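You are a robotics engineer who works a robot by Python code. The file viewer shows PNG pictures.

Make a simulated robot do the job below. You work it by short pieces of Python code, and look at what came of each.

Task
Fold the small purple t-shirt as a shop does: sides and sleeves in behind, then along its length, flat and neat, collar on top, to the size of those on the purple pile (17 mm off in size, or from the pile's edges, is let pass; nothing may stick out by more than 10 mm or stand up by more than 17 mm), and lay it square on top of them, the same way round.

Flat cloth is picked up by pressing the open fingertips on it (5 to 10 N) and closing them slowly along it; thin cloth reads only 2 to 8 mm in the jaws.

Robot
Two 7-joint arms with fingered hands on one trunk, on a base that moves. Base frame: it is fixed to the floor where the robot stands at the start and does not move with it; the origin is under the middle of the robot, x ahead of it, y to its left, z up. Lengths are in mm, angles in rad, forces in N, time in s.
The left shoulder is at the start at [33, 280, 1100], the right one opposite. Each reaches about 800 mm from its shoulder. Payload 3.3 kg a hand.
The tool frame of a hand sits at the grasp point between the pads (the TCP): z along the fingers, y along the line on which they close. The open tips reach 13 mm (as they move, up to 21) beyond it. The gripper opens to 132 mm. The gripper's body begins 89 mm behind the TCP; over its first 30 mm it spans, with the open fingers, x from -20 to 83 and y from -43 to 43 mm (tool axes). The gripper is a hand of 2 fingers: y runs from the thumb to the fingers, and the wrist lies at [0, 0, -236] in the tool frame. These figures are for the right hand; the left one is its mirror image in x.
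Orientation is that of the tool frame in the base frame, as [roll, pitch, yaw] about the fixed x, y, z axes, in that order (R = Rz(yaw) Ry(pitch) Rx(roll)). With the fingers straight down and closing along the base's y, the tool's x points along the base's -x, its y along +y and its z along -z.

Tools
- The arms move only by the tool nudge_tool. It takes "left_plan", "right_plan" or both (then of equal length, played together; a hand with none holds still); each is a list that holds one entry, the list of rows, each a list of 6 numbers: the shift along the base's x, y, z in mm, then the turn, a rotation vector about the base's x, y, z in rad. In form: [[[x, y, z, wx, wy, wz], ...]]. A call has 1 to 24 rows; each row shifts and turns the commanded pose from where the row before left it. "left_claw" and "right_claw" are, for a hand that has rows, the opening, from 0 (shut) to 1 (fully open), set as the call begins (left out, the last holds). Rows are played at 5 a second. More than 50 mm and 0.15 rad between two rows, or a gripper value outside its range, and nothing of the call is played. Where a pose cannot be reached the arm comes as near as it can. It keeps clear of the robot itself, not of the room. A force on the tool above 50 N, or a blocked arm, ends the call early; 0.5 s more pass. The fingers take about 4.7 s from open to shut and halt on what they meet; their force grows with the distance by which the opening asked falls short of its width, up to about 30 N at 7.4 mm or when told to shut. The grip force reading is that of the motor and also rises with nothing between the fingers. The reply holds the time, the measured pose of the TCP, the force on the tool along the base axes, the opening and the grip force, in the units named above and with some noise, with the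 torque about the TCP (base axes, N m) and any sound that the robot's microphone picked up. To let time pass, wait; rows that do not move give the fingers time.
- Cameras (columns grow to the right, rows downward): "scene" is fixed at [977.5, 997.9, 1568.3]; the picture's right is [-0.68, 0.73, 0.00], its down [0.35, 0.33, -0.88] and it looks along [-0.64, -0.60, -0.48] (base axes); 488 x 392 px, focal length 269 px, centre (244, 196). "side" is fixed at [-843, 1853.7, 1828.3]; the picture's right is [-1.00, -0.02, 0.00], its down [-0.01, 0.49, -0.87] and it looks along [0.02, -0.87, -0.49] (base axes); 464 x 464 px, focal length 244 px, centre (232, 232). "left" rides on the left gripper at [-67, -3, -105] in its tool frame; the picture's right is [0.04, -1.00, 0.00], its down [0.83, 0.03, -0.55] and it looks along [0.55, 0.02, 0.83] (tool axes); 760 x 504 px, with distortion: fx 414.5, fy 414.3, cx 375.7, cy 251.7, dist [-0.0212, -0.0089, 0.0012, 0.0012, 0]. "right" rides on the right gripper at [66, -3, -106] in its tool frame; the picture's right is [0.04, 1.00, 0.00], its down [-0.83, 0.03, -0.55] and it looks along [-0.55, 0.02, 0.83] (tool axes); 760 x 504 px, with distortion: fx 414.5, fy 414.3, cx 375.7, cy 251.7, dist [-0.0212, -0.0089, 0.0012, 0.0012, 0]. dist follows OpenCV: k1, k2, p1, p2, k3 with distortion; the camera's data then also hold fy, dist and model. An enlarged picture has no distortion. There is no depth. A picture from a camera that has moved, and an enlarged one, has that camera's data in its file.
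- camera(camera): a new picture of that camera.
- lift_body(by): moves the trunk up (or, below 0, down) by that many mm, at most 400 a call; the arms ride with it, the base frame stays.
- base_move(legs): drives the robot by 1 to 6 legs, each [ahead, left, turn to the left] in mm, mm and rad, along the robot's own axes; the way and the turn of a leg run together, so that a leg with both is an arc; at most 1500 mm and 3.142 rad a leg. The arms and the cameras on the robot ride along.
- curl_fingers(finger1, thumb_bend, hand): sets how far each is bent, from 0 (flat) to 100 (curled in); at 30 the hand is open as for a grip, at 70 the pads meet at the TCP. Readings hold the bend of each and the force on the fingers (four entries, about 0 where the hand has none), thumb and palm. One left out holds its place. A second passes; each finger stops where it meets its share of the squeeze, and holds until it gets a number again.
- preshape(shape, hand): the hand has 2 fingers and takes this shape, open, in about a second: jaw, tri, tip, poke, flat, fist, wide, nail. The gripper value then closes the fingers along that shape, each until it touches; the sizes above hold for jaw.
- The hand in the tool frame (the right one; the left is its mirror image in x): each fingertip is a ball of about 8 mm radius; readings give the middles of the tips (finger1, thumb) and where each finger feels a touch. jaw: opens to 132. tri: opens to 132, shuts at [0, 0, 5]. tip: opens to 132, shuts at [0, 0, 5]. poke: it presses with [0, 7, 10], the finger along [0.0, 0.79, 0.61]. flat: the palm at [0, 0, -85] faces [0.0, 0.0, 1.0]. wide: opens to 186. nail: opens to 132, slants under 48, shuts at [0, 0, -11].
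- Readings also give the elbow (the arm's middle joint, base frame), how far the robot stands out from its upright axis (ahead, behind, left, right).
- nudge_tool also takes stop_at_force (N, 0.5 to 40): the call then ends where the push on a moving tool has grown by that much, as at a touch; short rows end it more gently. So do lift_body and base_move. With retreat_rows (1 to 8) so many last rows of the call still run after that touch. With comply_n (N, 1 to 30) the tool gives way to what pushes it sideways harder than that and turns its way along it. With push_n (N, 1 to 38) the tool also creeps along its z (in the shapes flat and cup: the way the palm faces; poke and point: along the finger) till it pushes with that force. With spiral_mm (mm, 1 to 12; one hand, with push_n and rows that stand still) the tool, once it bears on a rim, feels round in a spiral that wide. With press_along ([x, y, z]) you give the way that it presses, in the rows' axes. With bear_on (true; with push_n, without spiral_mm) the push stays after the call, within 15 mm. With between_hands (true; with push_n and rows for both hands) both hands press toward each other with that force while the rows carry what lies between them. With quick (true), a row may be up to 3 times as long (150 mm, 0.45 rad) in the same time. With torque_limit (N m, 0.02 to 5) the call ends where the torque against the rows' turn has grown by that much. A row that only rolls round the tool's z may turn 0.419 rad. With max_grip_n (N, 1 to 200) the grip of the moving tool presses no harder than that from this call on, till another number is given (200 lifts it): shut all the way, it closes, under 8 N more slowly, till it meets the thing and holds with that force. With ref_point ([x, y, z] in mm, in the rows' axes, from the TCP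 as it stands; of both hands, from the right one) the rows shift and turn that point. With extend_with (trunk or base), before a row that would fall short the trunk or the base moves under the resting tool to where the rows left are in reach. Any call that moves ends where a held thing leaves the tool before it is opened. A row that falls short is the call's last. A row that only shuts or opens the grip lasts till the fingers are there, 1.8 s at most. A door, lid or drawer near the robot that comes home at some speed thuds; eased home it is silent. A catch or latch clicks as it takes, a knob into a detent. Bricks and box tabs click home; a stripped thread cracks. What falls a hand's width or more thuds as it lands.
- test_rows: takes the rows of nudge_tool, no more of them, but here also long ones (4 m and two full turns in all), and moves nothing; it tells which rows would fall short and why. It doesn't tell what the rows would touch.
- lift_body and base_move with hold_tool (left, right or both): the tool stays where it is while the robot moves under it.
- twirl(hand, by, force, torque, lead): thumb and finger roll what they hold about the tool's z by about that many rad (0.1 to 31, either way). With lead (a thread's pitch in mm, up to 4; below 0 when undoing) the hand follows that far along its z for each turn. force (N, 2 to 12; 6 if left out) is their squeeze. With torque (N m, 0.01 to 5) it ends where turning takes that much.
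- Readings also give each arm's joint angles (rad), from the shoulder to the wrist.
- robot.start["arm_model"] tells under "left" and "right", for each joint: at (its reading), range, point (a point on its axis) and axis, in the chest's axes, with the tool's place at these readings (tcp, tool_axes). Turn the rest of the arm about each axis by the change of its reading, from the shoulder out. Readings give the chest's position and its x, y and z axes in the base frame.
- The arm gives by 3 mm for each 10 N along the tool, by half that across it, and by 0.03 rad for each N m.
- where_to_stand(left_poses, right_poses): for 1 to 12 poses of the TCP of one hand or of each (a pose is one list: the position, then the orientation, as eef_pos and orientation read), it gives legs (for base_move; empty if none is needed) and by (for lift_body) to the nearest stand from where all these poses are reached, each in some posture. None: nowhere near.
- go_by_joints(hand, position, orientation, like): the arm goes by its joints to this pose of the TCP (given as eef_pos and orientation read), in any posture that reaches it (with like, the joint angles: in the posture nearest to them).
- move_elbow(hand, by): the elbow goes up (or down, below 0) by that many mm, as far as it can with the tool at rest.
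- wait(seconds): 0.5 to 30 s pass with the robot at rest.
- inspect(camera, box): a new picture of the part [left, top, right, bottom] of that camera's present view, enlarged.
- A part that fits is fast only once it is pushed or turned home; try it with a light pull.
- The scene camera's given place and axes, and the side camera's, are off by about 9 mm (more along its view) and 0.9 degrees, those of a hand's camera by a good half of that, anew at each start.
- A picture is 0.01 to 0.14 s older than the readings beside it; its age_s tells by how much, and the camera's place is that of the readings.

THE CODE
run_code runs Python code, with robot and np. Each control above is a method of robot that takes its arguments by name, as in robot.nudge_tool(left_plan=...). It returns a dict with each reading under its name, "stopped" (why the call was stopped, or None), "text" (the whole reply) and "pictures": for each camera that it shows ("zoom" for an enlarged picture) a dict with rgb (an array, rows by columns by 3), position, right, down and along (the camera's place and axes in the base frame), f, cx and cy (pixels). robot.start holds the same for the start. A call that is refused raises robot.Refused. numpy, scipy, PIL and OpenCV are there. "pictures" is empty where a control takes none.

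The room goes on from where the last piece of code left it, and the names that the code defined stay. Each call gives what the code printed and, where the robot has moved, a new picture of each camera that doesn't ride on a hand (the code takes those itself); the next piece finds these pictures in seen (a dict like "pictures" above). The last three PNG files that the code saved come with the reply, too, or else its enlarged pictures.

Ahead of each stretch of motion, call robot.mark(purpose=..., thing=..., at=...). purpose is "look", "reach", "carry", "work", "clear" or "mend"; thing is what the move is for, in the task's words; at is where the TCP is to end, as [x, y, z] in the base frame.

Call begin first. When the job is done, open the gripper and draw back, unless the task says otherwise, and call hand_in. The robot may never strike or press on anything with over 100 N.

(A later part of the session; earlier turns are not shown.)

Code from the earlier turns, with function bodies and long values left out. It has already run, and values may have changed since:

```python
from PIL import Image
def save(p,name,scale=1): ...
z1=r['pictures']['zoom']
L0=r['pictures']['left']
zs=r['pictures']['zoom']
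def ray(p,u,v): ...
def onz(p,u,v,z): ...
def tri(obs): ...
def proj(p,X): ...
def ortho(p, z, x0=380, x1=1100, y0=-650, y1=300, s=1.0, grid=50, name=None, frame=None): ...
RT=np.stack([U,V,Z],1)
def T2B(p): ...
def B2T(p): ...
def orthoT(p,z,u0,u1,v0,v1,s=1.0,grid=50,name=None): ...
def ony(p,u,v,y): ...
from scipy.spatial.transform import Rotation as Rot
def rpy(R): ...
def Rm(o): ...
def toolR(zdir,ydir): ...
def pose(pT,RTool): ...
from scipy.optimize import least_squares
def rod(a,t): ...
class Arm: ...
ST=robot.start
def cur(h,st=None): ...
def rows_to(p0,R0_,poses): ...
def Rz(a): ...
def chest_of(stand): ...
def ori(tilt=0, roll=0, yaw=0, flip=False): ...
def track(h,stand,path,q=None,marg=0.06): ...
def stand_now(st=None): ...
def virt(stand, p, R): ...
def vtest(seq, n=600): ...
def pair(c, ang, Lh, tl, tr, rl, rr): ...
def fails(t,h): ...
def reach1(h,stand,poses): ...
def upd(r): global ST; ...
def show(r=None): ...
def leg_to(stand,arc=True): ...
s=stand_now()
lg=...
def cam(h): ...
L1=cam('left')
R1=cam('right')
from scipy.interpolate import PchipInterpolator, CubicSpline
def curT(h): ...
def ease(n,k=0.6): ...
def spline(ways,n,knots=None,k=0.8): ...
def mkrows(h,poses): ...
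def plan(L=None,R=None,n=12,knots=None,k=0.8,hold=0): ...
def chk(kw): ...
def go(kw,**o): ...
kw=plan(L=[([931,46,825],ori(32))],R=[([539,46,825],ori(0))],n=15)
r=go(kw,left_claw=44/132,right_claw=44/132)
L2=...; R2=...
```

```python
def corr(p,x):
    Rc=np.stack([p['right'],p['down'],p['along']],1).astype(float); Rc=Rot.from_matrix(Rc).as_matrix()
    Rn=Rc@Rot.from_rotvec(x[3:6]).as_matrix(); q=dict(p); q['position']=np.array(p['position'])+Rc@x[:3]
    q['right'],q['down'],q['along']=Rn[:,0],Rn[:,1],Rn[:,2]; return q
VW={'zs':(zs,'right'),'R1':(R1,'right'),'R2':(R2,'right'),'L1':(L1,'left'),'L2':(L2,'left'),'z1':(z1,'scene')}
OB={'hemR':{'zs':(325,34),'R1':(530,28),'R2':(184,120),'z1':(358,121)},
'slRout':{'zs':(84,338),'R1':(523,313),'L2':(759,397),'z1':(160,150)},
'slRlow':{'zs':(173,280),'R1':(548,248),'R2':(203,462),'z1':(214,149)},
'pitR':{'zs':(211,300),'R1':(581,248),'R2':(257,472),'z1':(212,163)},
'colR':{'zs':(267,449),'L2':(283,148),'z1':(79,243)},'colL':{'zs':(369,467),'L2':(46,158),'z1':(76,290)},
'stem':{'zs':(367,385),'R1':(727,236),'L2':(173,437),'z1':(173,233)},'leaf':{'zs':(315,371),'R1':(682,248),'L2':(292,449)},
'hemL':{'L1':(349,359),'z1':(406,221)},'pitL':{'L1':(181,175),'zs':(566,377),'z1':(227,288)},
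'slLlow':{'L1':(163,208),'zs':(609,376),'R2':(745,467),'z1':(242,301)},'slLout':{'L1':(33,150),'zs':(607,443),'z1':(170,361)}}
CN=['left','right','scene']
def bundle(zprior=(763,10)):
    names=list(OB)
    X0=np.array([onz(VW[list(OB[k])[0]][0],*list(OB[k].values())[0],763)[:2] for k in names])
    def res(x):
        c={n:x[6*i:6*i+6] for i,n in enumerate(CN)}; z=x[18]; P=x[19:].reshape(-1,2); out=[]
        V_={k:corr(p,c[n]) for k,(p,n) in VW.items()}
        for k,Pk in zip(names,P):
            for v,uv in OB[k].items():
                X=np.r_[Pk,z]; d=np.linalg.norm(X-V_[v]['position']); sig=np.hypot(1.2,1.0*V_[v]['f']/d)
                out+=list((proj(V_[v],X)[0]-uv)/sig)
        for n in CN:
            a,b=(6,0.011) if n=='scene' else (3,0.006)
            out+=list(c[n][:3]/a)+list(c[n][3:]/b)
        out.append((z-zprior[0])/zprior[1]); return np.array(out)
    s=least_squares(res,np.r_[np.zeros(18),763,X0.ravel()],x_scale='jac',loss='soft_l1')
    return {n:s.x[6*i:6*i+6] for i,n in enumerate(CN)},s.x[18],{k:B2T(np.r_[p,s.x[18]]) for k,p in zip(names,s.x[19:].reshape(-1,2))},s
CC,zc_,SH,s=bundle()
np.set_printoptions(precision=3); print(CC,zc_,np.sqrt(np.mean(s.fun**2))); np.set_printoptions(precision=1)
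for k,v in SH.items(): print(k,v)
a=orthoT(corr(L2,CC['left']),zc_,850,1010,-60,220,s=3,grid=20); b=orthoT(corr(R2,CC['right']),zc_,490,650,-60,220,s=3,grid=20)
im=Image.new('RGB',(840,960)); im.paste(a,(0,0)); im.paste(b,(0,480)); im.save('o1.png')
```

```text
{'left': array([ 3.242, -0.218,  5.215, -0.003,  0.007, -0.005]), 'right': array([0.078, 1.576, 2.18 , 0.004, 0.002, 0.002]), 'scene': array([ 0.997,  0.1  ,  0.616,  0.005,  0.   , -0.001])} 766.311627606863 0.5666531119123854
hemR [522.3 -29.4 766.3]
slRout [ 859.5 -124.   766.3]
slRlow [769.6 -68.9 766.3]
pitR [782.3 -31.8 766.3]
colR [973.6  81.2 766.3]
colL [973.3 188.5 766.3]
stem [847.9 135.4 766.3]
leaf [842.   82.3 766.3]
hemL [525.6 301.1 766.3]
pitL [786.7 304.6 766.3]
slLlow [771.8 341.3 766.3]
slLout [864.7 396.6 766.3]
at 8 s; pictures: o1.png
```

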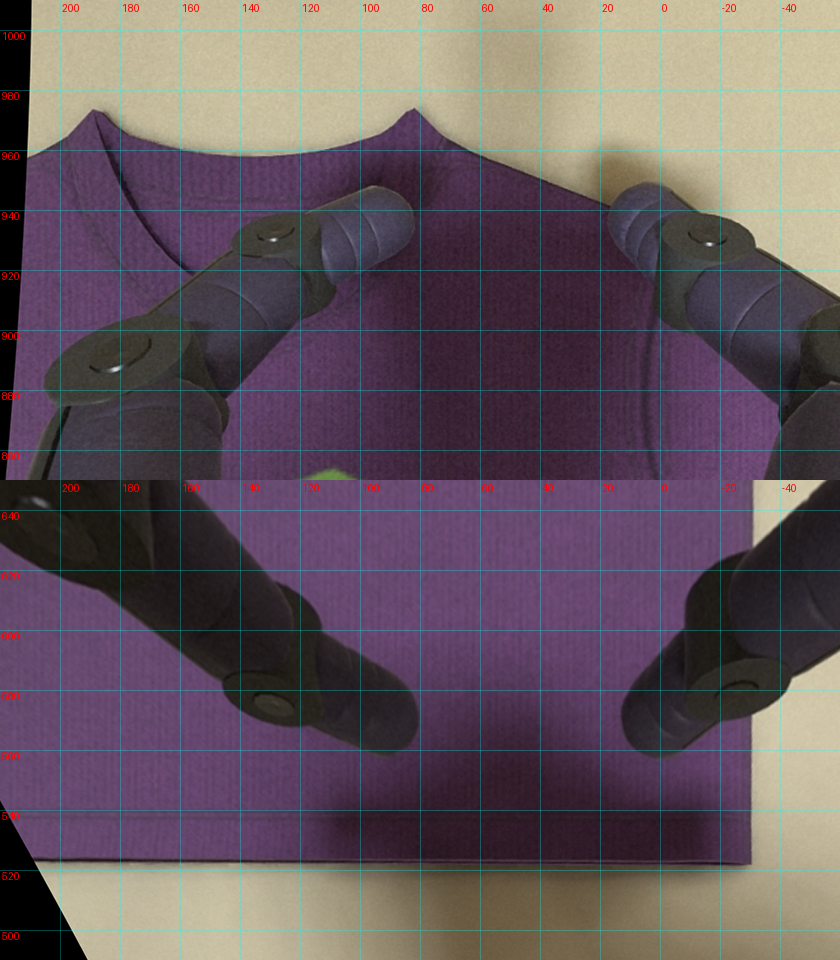

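```python
kw=plan(L=[([924,43.5,785],ori(32))],R=[([537,43.5,785],ori(0))],n=5)
r=go(kw)
Z6=[0.]*6
r=upd(robot.nudge_tool(left_plan=[[Z6]*6],right_plan=[[Z6]*6],push_n=7,press_along=[0,0,-1])); show(r); print(r['text'])
L3=cam('left');R3=cam('right');save(L3,'l.png');save(R3,'r.png')
```

```text
left_plan max step 11.6 0.001
right_plan max step 11.9 0.002
every row is in reach
t 9.8 stopped None stand [287.6 187.9 -27.6   0. ] chest [338.7, 93.8, 1100.9]
  left T [924.5  43.2 784.7] zdir [ 0.5 -0.  -0.8] F [-0.2  0.6 -0.4] gap 43.7 gf 0.1 tips [[0.0, 29.9, 4.8], [-0.1, -30.9, 5.2]] ff [0.0, 0.0, 0.1, 0.0, 0.0, 0.0]
  right T [536.8  43.1 784.7] zdir [-0. -0. -1.] F [ 0.1  0.3 -0.2] gap 44.0 gf 0.0 tips [[-0.5, 29.7, 3.8], [-0.3, -30.0, 5.2]] ff [0.0, 0.1, 0.0, 0.0, 0.0, 0.1]
t 11.5 stopped None stand [287.6 187.9 -27.6   0. ] chest [337.4, 94.7, 1101.1]
  left T [924.2  43.1 774.1] zdir [ 0.5 -0.  -0.8] F [0.  1.1 8.3] gap 44.6 gf 0.1 tips [[0.0, 29.9, 4.8], [0.5, -30.1, 5.4]] ff [1.4, 0.0, 0.1, 0.1, 2.8, 0.0]
  right T [537.   43.2 775.1] zdir [ 0. -0. -1.] F [-0.8  0.3  8. ] gap 45.0 gf 0.1 tips [[-0.5, 29.7, 3.8], [0.4, -29.9, 3.4]] ff [0.0, 0.0, 0.1, 0.1, 0.0, 0.0]
time: 11.5
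left_eef_pos: [903.9, -197.6, 774.1]
left_orientation: [-3.14, 0.567, 2.876]
left_force: [0.3, 1.1, 8.3]
left_mean force: [0.12, 0.91, 2.97]
left_torque: [-0.07, -0.06, -0.06]
left_finger_gap: 44.6
left_gripper_force: 0.1
left_shape: jaw
left_bend: [57.0, 57.0]
left_finger forces: [1.4, 0.0, 0.1, 0.1, 2.8, 0.0]
left_fingertips: [[0.0, 29.9, 4.8], [0.5, -30.1, 5.4]]
left_touch: [[4.5, 30.5, 14.1], [4.6, -33.2, 13.3]]
left_joint angles: [1.621, -0.239, -2.265, 0.499, -1.059, 0.033, -1.759]
left_elbow: [682.0, 34.0, 1080.0]
right_eef_pos: [529.9, -97.3, 775.1]
right_orientation: [-3.138, 0.0, 2.88]
right_force: [-0.7, 0.5, 8.0]
right_mean force: [0.05, 0.15, 2.33]
right_torque: [0.12, 0.01, 0.01]
right_finger_gap: 45.0
right_gripper_force: 0.1
right_shape: jaw
right_bend: [57.0, 57.0]
right_finger forces: [0.0, 0.0, 0.1, 0.1, 0.0, 0.0]
right_fingertips: [[-0.5, 29.7, 3.8], [0.4, -29.9, 3.4]]
right_joint angles: [2.004, -0.251, -2.044, 1.805, -0.946, 0.225, 1.555]
right_elbow: [417.0, -229.0, 1189.0]
left joints allow a turn about the tool's z of: [1.396, -6.283]
right joints allow a turn about the tool's z of: [1.571, -0.175]
trunk travel left (down, up): [-382.0, 379.0]
robot x, y, heading: [326.4, 107.1, -0.744]
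stands out: [660.0, 300.0, 340.0, 340.0]
chest position: [337.4, 94.7, 1101.1]
chest axes: [[0.7323, -0.6781, -0.0627], [0.6795, 0.7337, -0.0001], [0.0461, -0.0425, 0.998]]
at 12 s; pictures: scene, side, l.png, r.png
```

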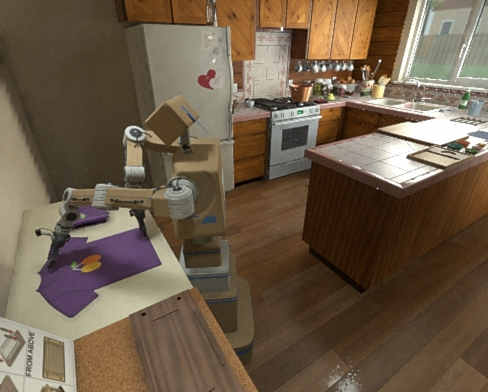

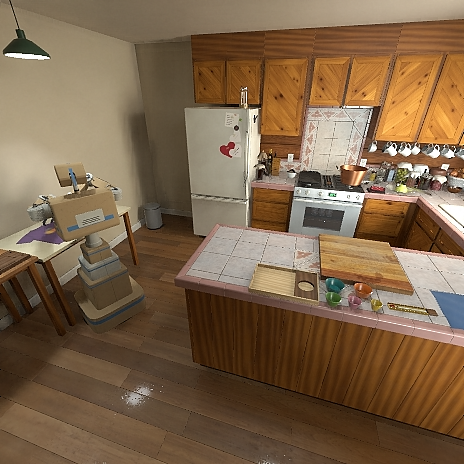

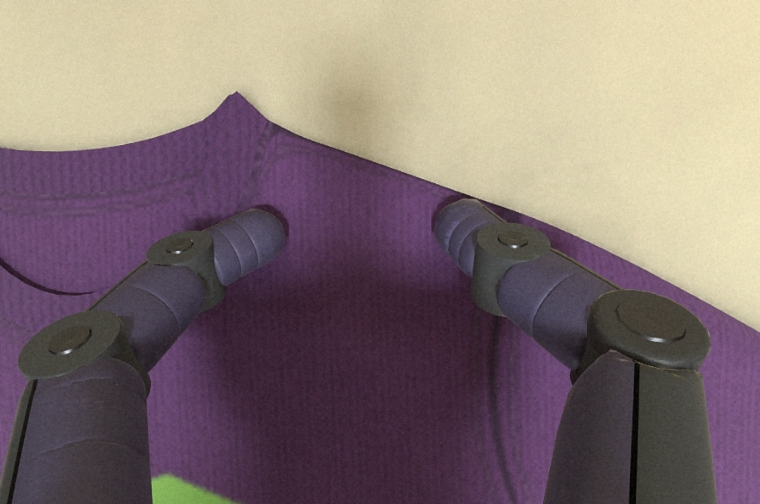

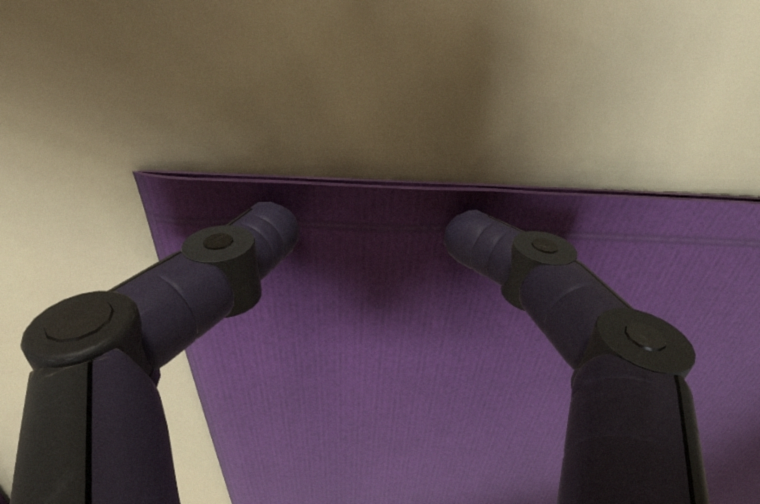

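```python
robot.mark(purpose='work',thing='small purple t-shirt',at=[float(x) for x in T2B([924,43.5,775])])
r=upd(robot.nudge_tool(left_plan=[[Z6]*11],right_plan=[[Z6]*11],left_claw=0,right_claw=0,push_n=7,press_along=[0,0,-1])); show(r)
L4=cam('left');R4=cam('right');save(L4,'l.png');save(R4,'r.png')
```

```text
t 17.3 stopped None stand [287.6 187.9 -27.6   0. ] chest [337.5, 94.4, 1101.0]
  left T [924.1  43.2 772.8] zdir [ 0.5 -0.  -0.8] F [0.5 1.6 6. ] gap 9.0 gf 29.8 tips [[0.5, 15.6, 3.2], [0.3, -1.2, 1.9]] ff [0.1, 0.1, 0.2, 0.0, 0.6, 0.1]
  right T [537.6  42.9 773.1] zdir [-0. -0. -1.] F [-0.9 -0.8  7.8] gap 10.5 gf 29.8 tips [[0.3, 17.8, 3.6], [0.5, 1.0, 2.2]] ff [0.0, 0.1, 0.0, 0.0, 0.1, 0.0]
at 17 s; pictures: scene, side, l.png, r.png
```

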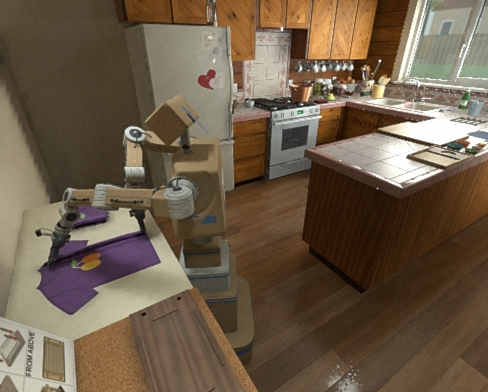

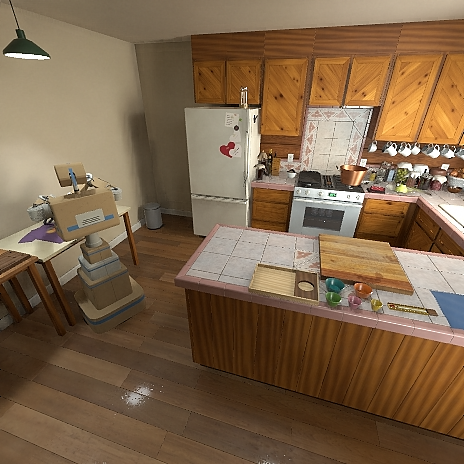

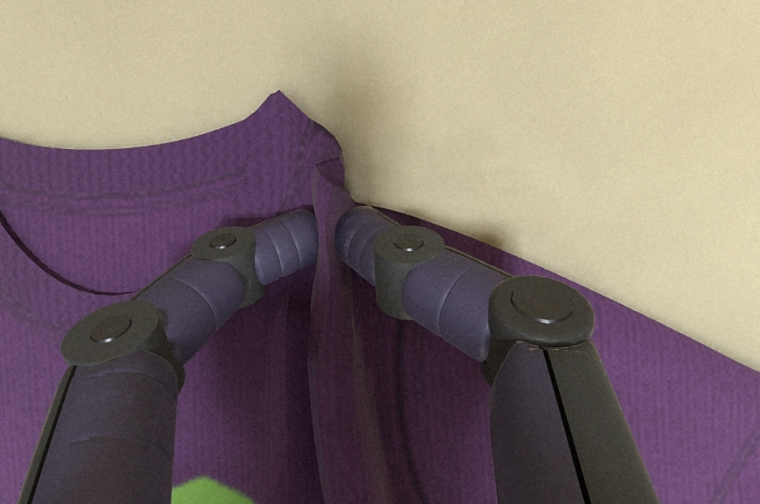

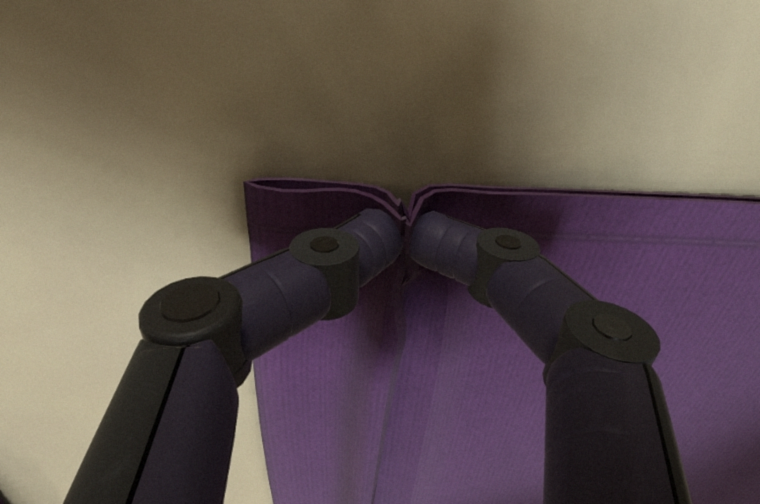

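```python
def zoom(c,box,name=None,sc=1):
    p=robot.inspect(camera=c,box=box)['pictures']['zoom']
    if name: save(p,name,sc)
    return p
zoom('right',[310,150,500,310],'z1.png'); zoom('left',[240,80,450,300],'z2.png'); zoom('scene',[20,190,180,330],'z3.png',2)
print(r['text'])
```

```text
time: 17.3
left_eef_pos: [903.8, -197.4, 772.8]
left_orientation: [3.142, 0.567, 2.875]
left_force: [0.9, 1.4, 6.0]
left_mean force: [0.6, 1.49, 7.02]
left_torque: [-0.11, -0.06, -0.1]
left_finger_gap: 9.0
left_gripper_force: 29.8
left_shape: jaw
left_bend: [66.0, 70.0]
left_finger forces: [0.1, 0.1, 0.2, 0.0, 0.6, 0.1]
left_fingertips: [[0.5, 15.6, 3.2], [0.3, -1.2, 1.9]]
left_touch: [-, [4.9, -0.5, 12.1]]
left_joint angles: [1.62, -0.241, -2.269, 0.497, -1.059, 0.033, -1.759]
left_elbow: [682.0, 34.0, 1080.0]
right_eef_pos: [530.4, -97.7, 773.1]
right_orientation: [-3.136, 0.0, 2.878]
right_force: [-1.1, -0.5, 7.8]
right_mean force: [-0.66, -0.44, 7.04]
right_torque: [0.01, 0.03, 0.02]
right_finger_gap: 10.5
right_gripper_force: 29.8
right_shape: jaw
right_bend: [65.0, 71.0]
right_finger forces: [0.0, 0.1, 0.0, 0.0, 0.1, 0.0]
right_fingertips: [[0.3, 17.8, 3.6], [0.5, 1.0, 2.2]]
right_joint angles: [1.998, -0.255, -2.047, 1.799, -0.948, 0.222, 1.553]
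right_elbow: [417.0, -228.0, 1188.0]
left joints allow a turn about the tool's z of: [1.396, -6.283]
right joints allow a turn about the tool's z of: [1.571, -0.175]
trunk travel left (down, up): [-382.0, 379.0]
robot x, y, heading: [326.4, 107.1, -0.744]
stands out: [650.0, 300.0, 340.0, 340.0]
chest position: [337.5, 94.4, 1101.0]
chest axes: [[0.7322, -0.6781, -0.063], [0.6795, 0.7337, 0.0], [0.0462, -0.0428, 0.998]]
at 17 s; pictures: z1.png, z2.png, z3.png
```

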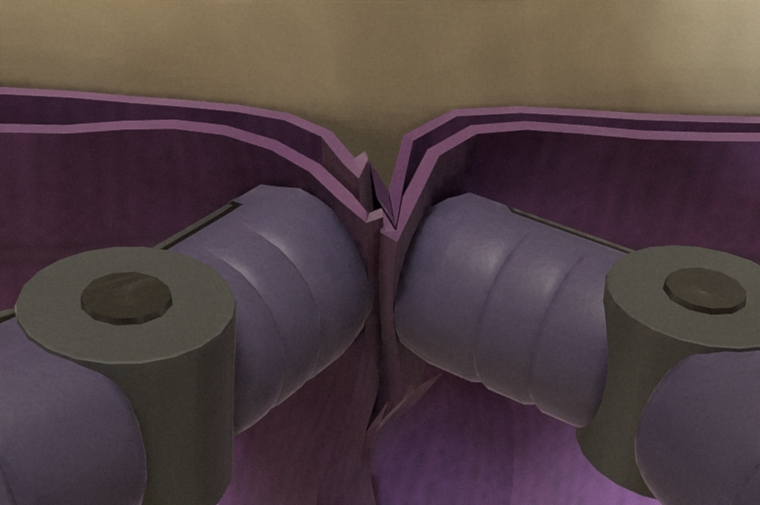

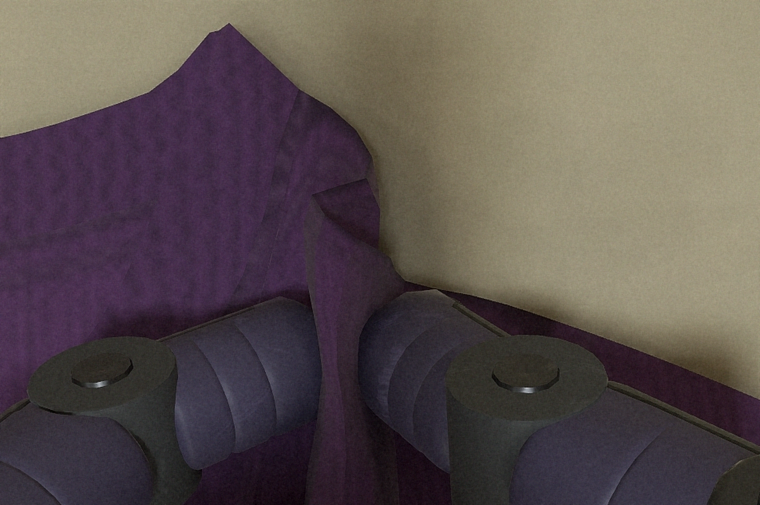

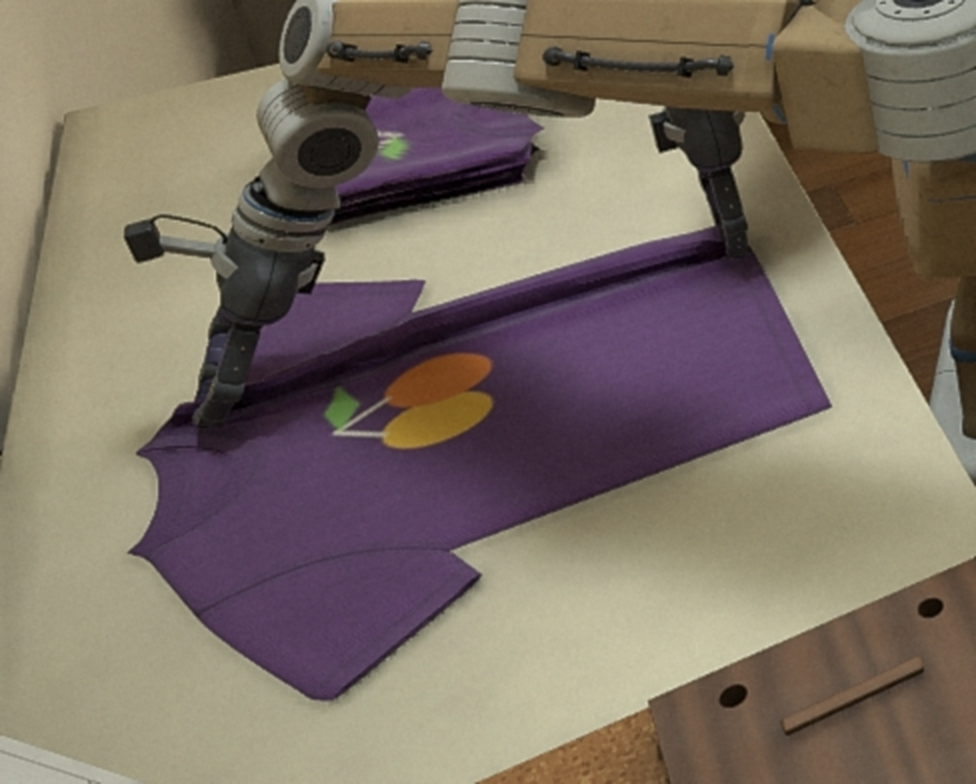

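```python
robot.mark(purpose='work',thing='small purple t-shirt',at=[float(x) for x in T2B([920,100,960])])
LH=390
def two(ws): return dict(L=[w[0] for w in ws],R=[w[1] for w in ws])
W=[pair([730.5,48,830],0,LH,32,0,0,0),pair([730,65,960],10,LH,32,0,-3,-3),pair([720,75,1070],38,LH,31,4,-12,-12),pair([700,90,1130],62.4,LH,28,8,-15,-15)]
kw=plan(**two(W),n=24); chk(kw)
kw=plan(**two(W[:2]),n=14,knots=[0,0.3,1])
r=go(kw)
if r:
    save(cam('left'),'l.png');save(cam('right'),'r.png'); zoom('scene',[20,130,200,330],'z3.png',2)
```

```text
left_plan max step 39.2 0.137
right_plan max step 35.8 0.142
every row is in reach
left_plan max step 20.3 0.03
right_plan max step 19.4 0.03
every row is in reach
t 21.1 stopped None stand [287.6 187.9 -27.6   0. ] chest [338.6, 94.1, 1099.9]
  left T [920.8 101.1 958.3] zdir [ 0.5  0.1 -0.8] F [-0.5  0.9 -0.8] gap 6.8 gf 13.7 tips [[0.3, 16.8, 4.1], [0.7, -1.5, 4.0]] ff [0.0, 0.1, 0.0, 0.0, 0.0, 0.0]
  right T [537.4  31.5 958. ] zdir [ 0.  -0.1 -1. ] F [ 0.3  0.1 -0.6] gap 10.2 gf 29.9 tips [[0.3, 17.8, 3.6], [0.5, 1.0, 2.2]] ff [0.0, 0.0, 0.0, 0.1, 0.0, 0.0]
at 22 s; pictures: scene, side, l.png, r.png, z3.png
```

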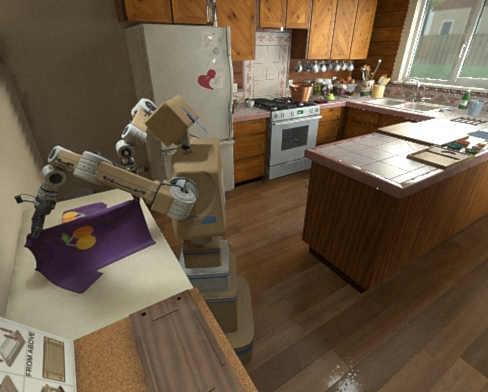

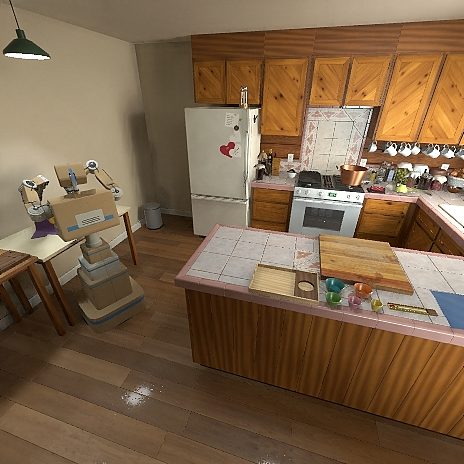

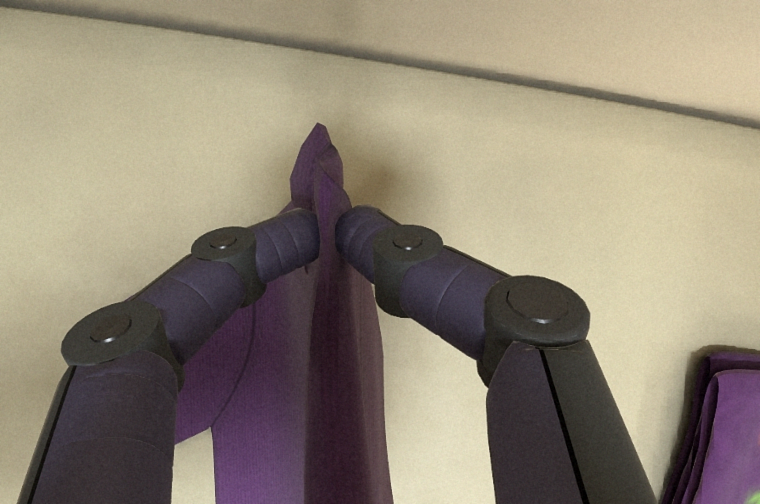

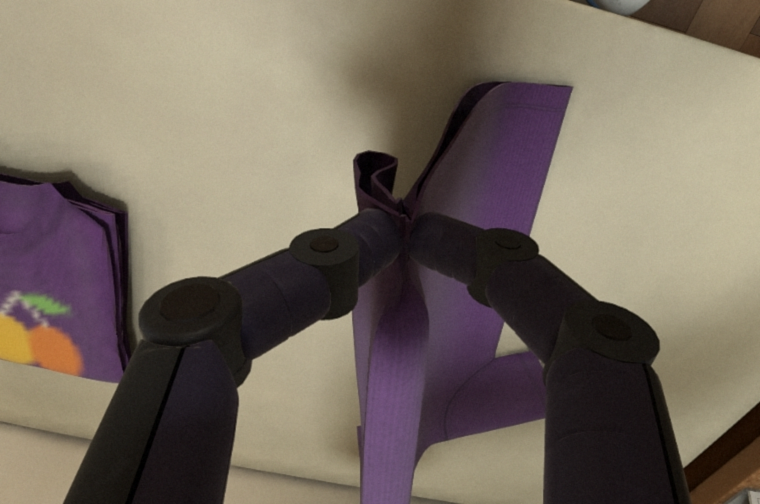

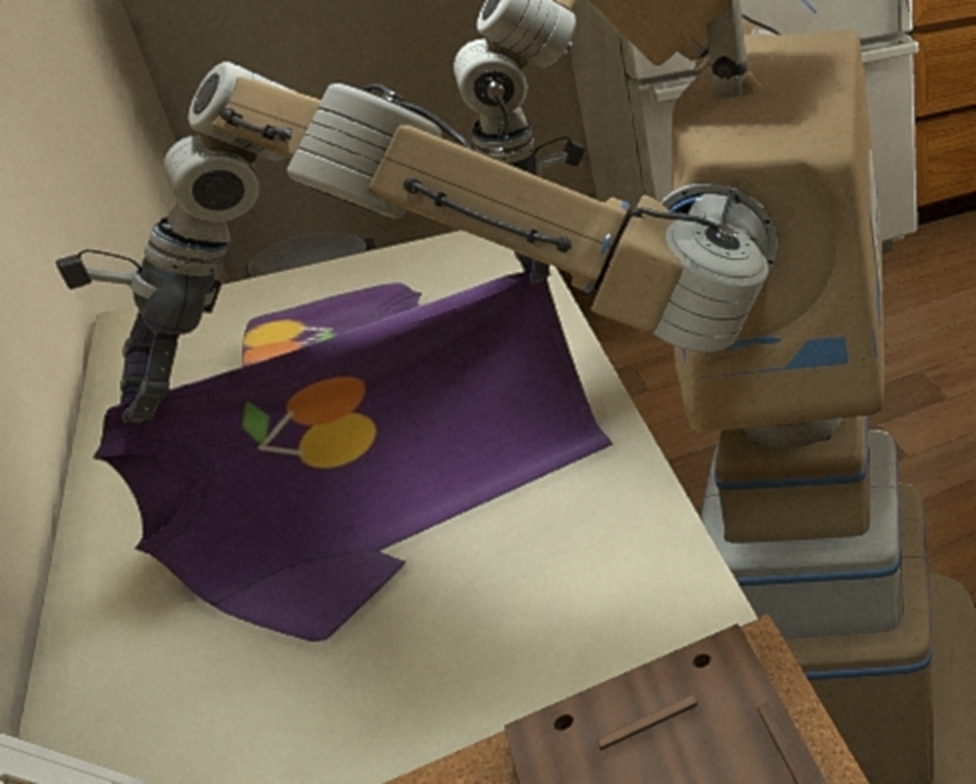

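```python
robot.mark(purpose='carry',thing='small purple t-shirt',at=[float(x) for x in T2B([790,263,1130])])
kw=plan(**two(W[2:]),n=18)
r=go(kw)
if r:
    save(cam('left'),'l.png');save(cam('right'),'r.png'); zoom('scene',[20,100,220,320],'z3.png',2)
```

```text
left_plan max step 22.3 0.076
right_plan max step 19.8 0.079
every row is in reach
t 25.7 stopped None stand [287.6 187.9 -27.6   0. ] chest [337.5, 94.5, 1100.3]
  left T [ 789.4  262.1 1130.7] zdir [ 0.4  0.3 -0.9] F [ 0.1 -0.1 -0.8] gap 6.8 gf 13.2 tips [[0.3, 16.8, 4.1], [0.7, -1.5, 4.0]] ff [0.0, 0.1, 0.0, 0.1, 0.0, 0.1]
  right T [ 610.6  -83.6 1130.2] zdir [ 0.3  0.  -1. ] F [ 0.2  0.5 -0.6] gap 10.2 gf 29.8 tips [[0.1, 16.9, 3.1], [0.5, 1.0, 2.2]] ff [0.1, 0.0, 0.0, 0.0, 0.0, 0.0]
at 26 s; pictures: scene, side, l.png, r.png, z3.png
```

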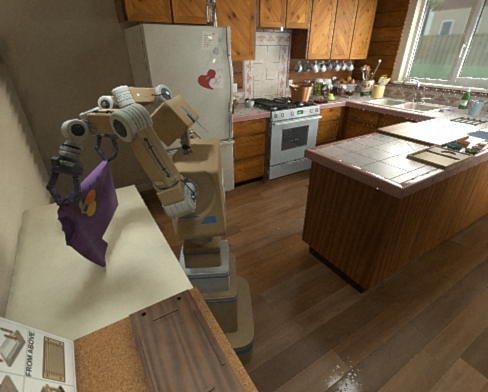

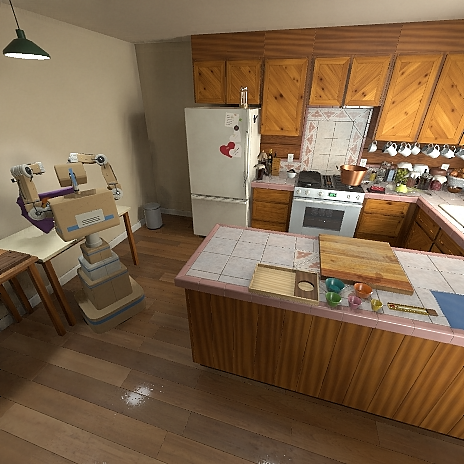

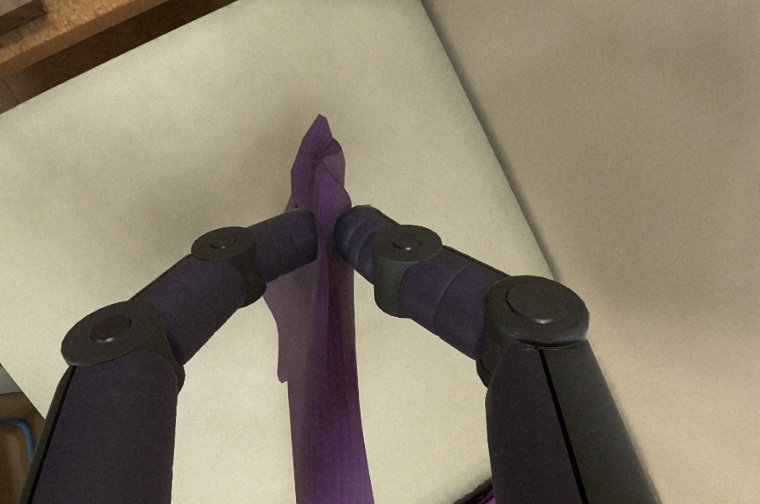

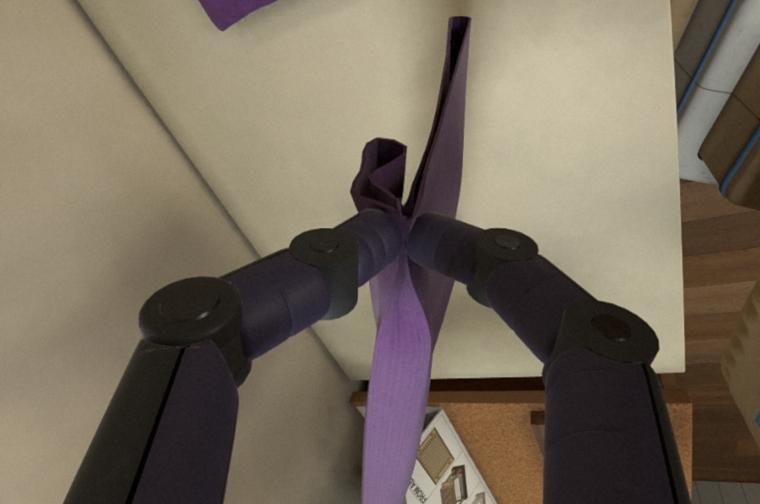

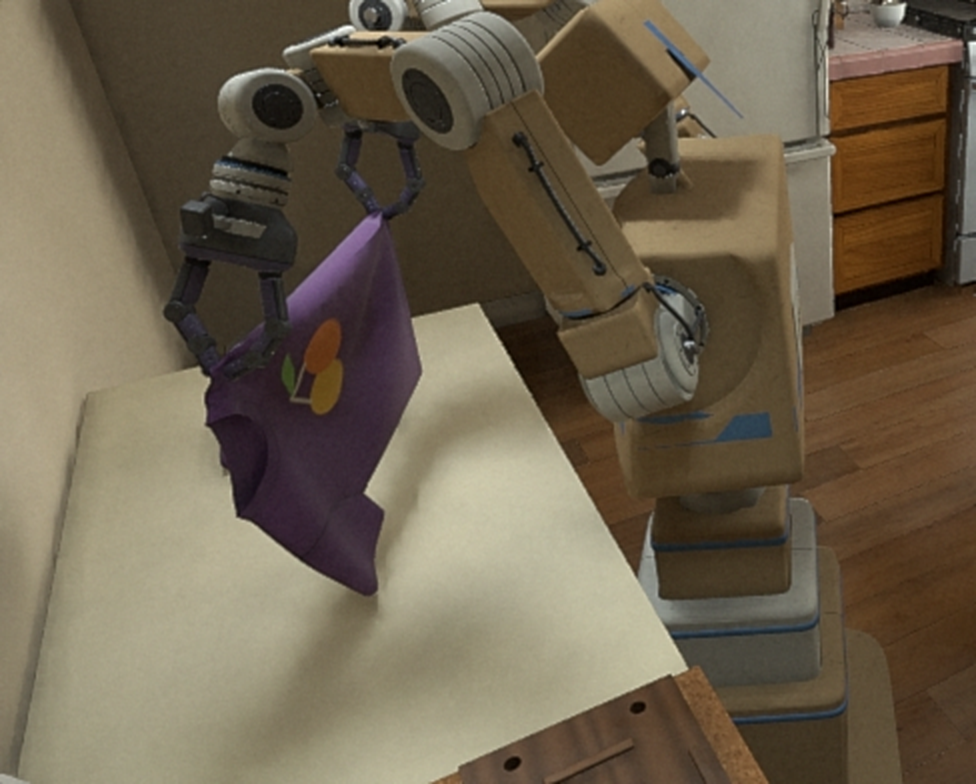

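```python
for SB in [(205,-10,0,0),(205,10,0,0),(190,0,0,0)]:
  for r0,r1 in ((-52,-20),(-58,-22)):
    way=[(750,1130,-32),(890,1118,r0),(830,1085,r0+5),(690,940,(r0+r1)/2),(590,835,r1-4),(538,783,r1),(520,850,r1+8)]
    seq=[(SB,*pair([u,100,z],90,390,26,8,ro,ro)) for u,z,ro in way]
    print(SB,r0,r1,vtest(seq,200))
print('left, closing along x, vertical')
for y in (240,280,320,360,400):
    xs=[400,480,520,540,560,400,300,260,240,220,200,180,160]
    f,t=reach1('left',(0,0,0,0),[([x,y,780],ori(0,0,90)) for x in xs])
    print(y,[x for i,x in enumerate(xs) if i+1 in f])
```

```text
(205, -10, 0, 0) -52 -20 every row is in reach
(205, -10, 0, 0) -58 -22 every row is in reach
(205, 10, 0, 0) -52 -20 every row is in reach
(205, 10, 0, 0) -58 -22 every row is in reach
(190, 0, 0, 0) -52 -20 every row is in reach
(190, 0, 0, 0) -58 -22 every row is in reach
left, closing along x, vertical
240 [560, 240, 220, 200, 180, 160]
280 [560, 240, 220, 200, 180, 160]
320 [560, 240, 220, 200, 180, 160]
360 [560, 220, 200, 180, 160]
400 [560, 200, 180, 160]
at 29 s; pictures: scene, side
```

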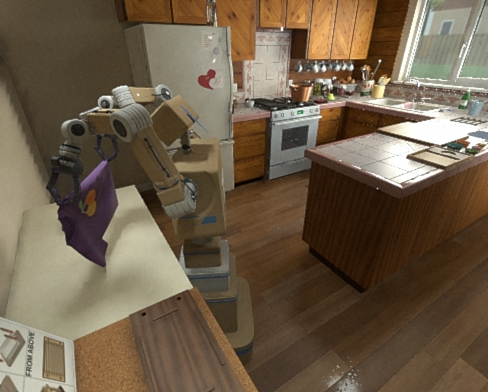

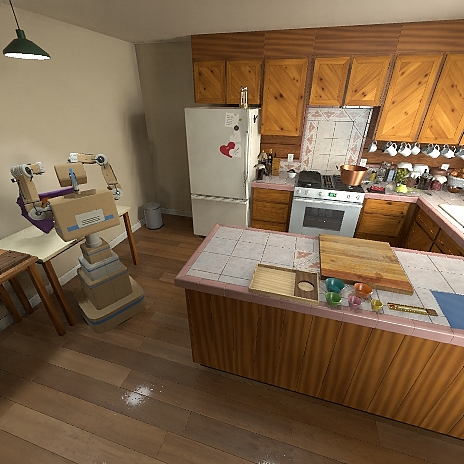

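```python
robot.mark(purpose='carry',thing='small purple t-shirt',at=[float(x) for x in T2B([890,295,1120])])
lg=leg_to((205,-5,0)); print(lg)
r=upd(robot.base_move(legs=[lg])); show(r)
if not r['stopped']:
    kw=plan(**two([pair([890,100,1122],90,LH,26,8,-54,-54)]),n=16,k=1.0)
    r=go(kw)
    if r:
        save(cam('left'),'l.png');save(cam('right'),'r.png'); zoom('scene',[0,100,200,320],'z3.png',2)
```

```text
[-34.43745469674412, -209.0812619763347, 0.4822006122008506]
t 30.8 stopped None stand [204.2  -5.9  -0.6   0. ] chest [212.1, -60.5, 1100.3]
  left T [ 614.6  297.  1129.9] zdir [ 0.2  0.5 -0.9] F [-0.4  0.6 -0.8] gap 6.5 gf 13.5 tips [[0.3, 16.8, 4.1], [0.7, -1.5, 4.0]] ff [0.0, 0.0, 0.1, 0.0, 0.1, 0.0]
  right T [ 615.8  -93.  1129.6] zdir [ 0.3  0.1 -1. ] F [ 0.3  0.4 -0.6] gap 10.2 gf 29.6 tips [[0.1, 16.9, 3.1], [0.5, 1.0, 2.2]] ff [0.1, 0.0, 0.0, 0.0, 0.0, 0.1]
left_plan max step 26.9 0.066
right_plan max step 26.8 0.066
every row is in reach
t 35.2 stopped None stand [204.3  -5.4  -0.6   0. ] chest [213.9, -61.3, 1101.2]
  left T [ 890.7  294.2 1121.9] zdir [ 0.7  0.4 -0.5] F [-1.3  0.1 -0.9] gap 5.9 gf 13.2 tips [[0.1, 16.9, 3.8], [-0.5, -1.5, 4.4]] ff [0.0, 0.0, 0.0, 0.0, 0.0, 0.0]
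  right T [ 889.1  -95.5 1121.3] zdir [ 0.8  0.1 -0.6] F [ 0.1  0.7 -0.3] gap 9.9 gf 29.8 tips [[0.1, 16.9, 3.1], [0.1, 0.2, 1.5]] ff [0.1, 0.0, 0.0, 0.0, 0.0, 0.1]
at 36 s; pictures: scene, side, l.png, r.png, z3.png
```

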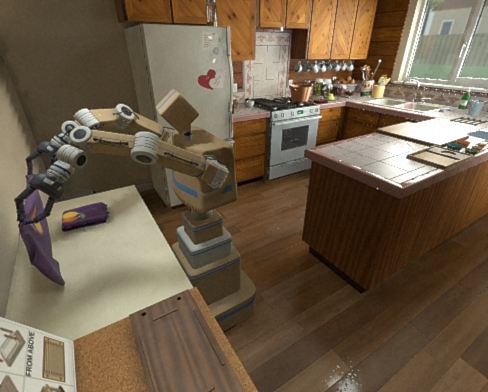

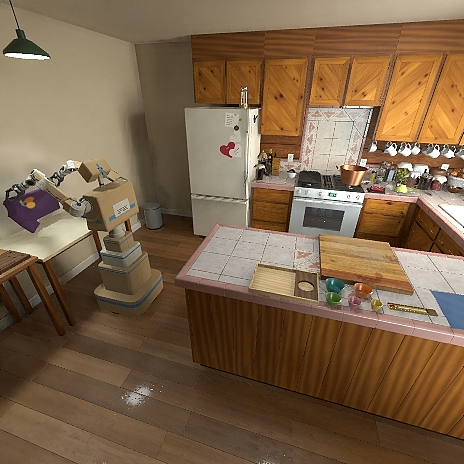

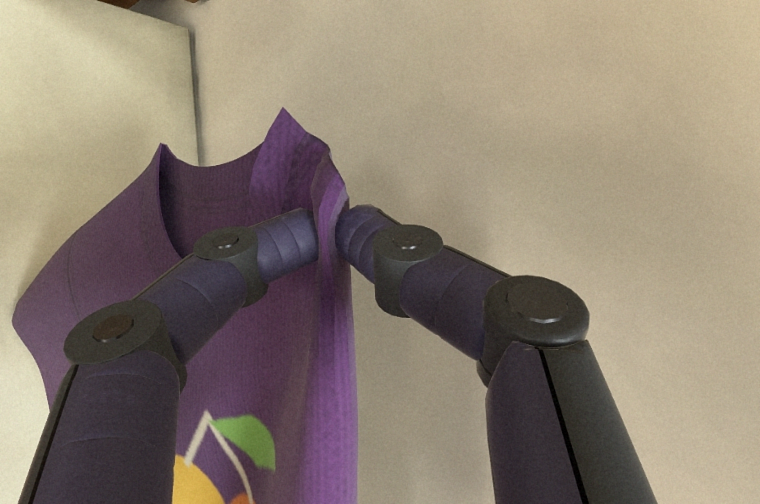

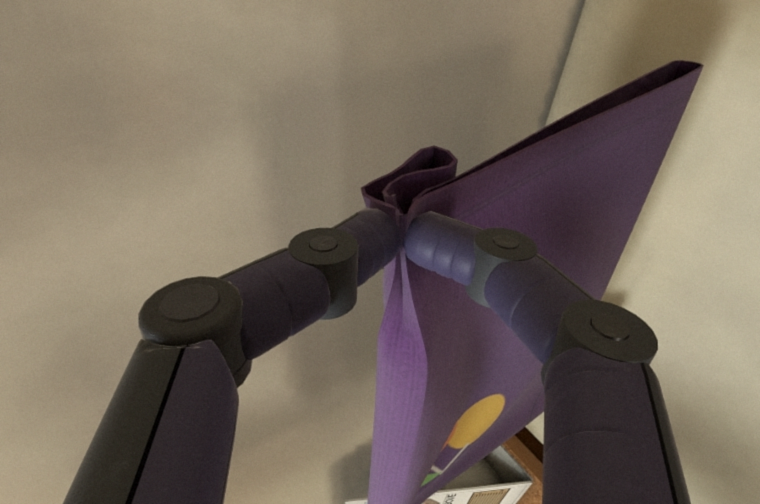

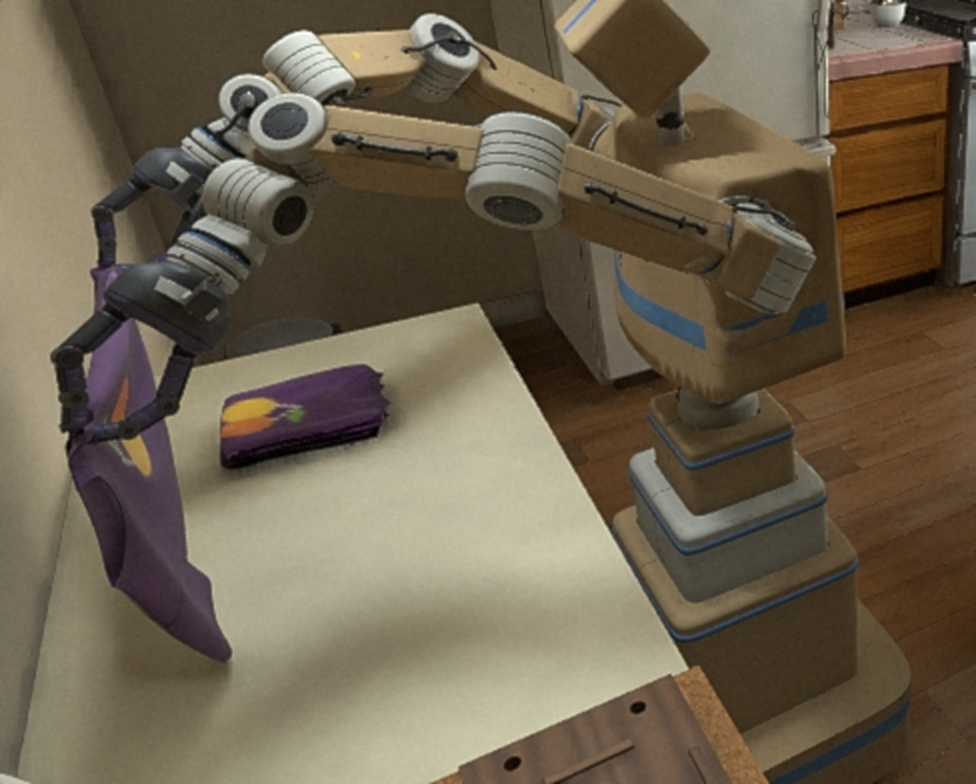

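```python
def cz(c,box,name=None,sc=1): return corr(zoom(c,box,name,sc),CC[c]) if c in CC else zoom(c,box,name,sc)
a=cz('scene',[0,220,100,300],'z1.png',2); b=cz('side',[0,180,75,255],'z2.png',2)
for P in ([882,225,780],[860,225,780],[882,225,762]):
    print(P,proj(a,T2B(P))*2,proj(b,T2B(P))*2)
```

```text
[882, 225, 780] [[613.7 629.3]] [[472.6 635.2]]
[860, 225, 780] [[678.5 606.8]] [[496.3 639.3]]
[882, 225, 762] [[628.4 662.2]] [[482.3 657.1]]
at 36 s; pictures: z1.png, z2.png
```

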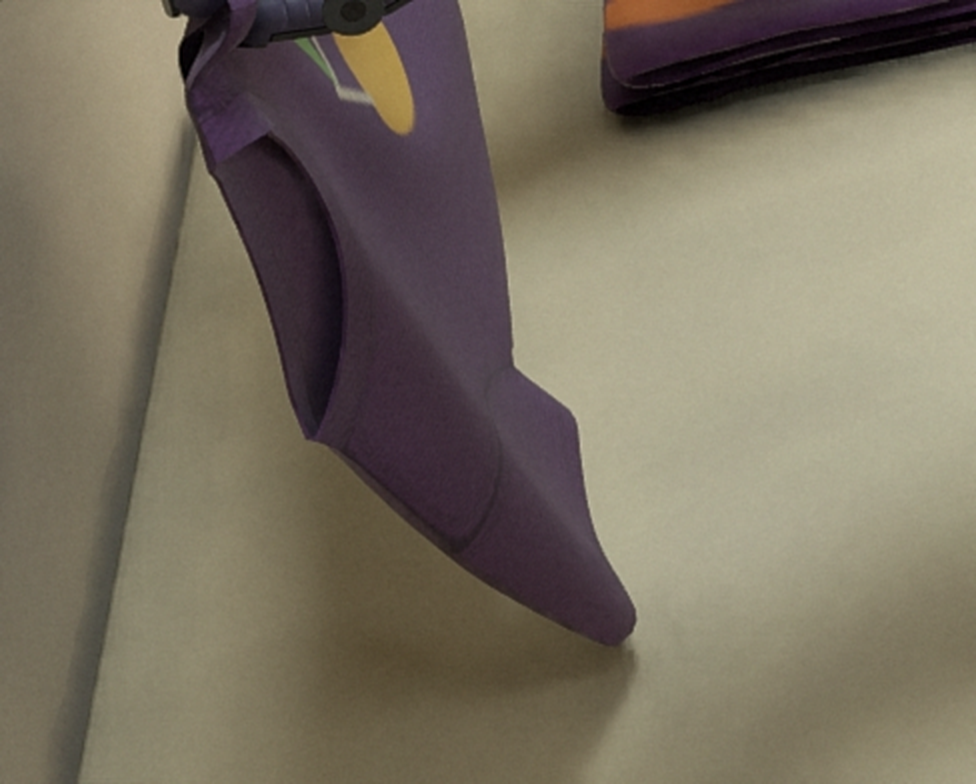

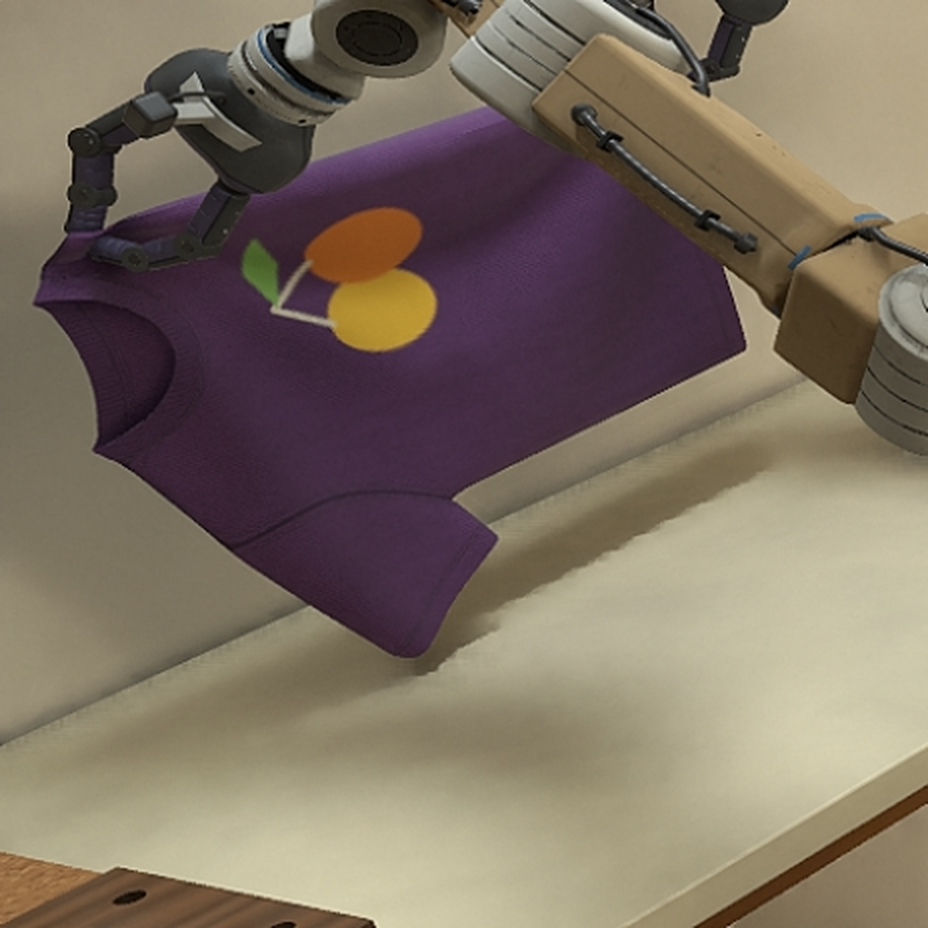

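```python
robot.mark(purpose='work',thing='small purple t-shirt',at=[float(x) for x in T2B([538,295,785])])
way=[(835,1090,-49),(740,995,-41),(635,885,-31)]
kw=plan(**two([pair([u,100,z],90,LH,26,8,ro,ro) for u,z,ro in way]),n=22,knots=[0,0.19,0.57,1])
r=go(kw)
if r:
    save(cam('left'),'l.png');save(cam('right'),'r.png'); zoom('scene',[10,150,190,330],'z3.png',2)
```

```text
left_plan max step 23.8 0.025
right_plan max step 23.9 0.025
every row is in reach
t 41.4 stopped None stand [204.3  -5.4  -0.6   0. ] chest [212.9, -61.0, 1100.0]
  left T [634.3 294.3 885.5] zdir [ 0.5  0.4 -0.8] F [-0.3  0.3 -0.8] gap 5.9 gf 13.8 tips [[0.1, 16.9, 3.8], [0.0, -1.1, 3.2]] ff [0.0, 0.0, 0.1, 0.1, 0.0, 0.1]
  right T [634.8 -95.4 885.6] zdir [ 0.5  0.1 -0.8] F [ 0.3  0.6 -0.4] gap 9.6 gf 29.6 tips [[0.1, 16.9, 3.1], [0.1, 0.2, 1.5]] ff [0.0, 0.0, 0.0, 0.0, 0.0, 0.0]
at 42 s; pictures: scene, side, l.png, r.png, z3.png
```

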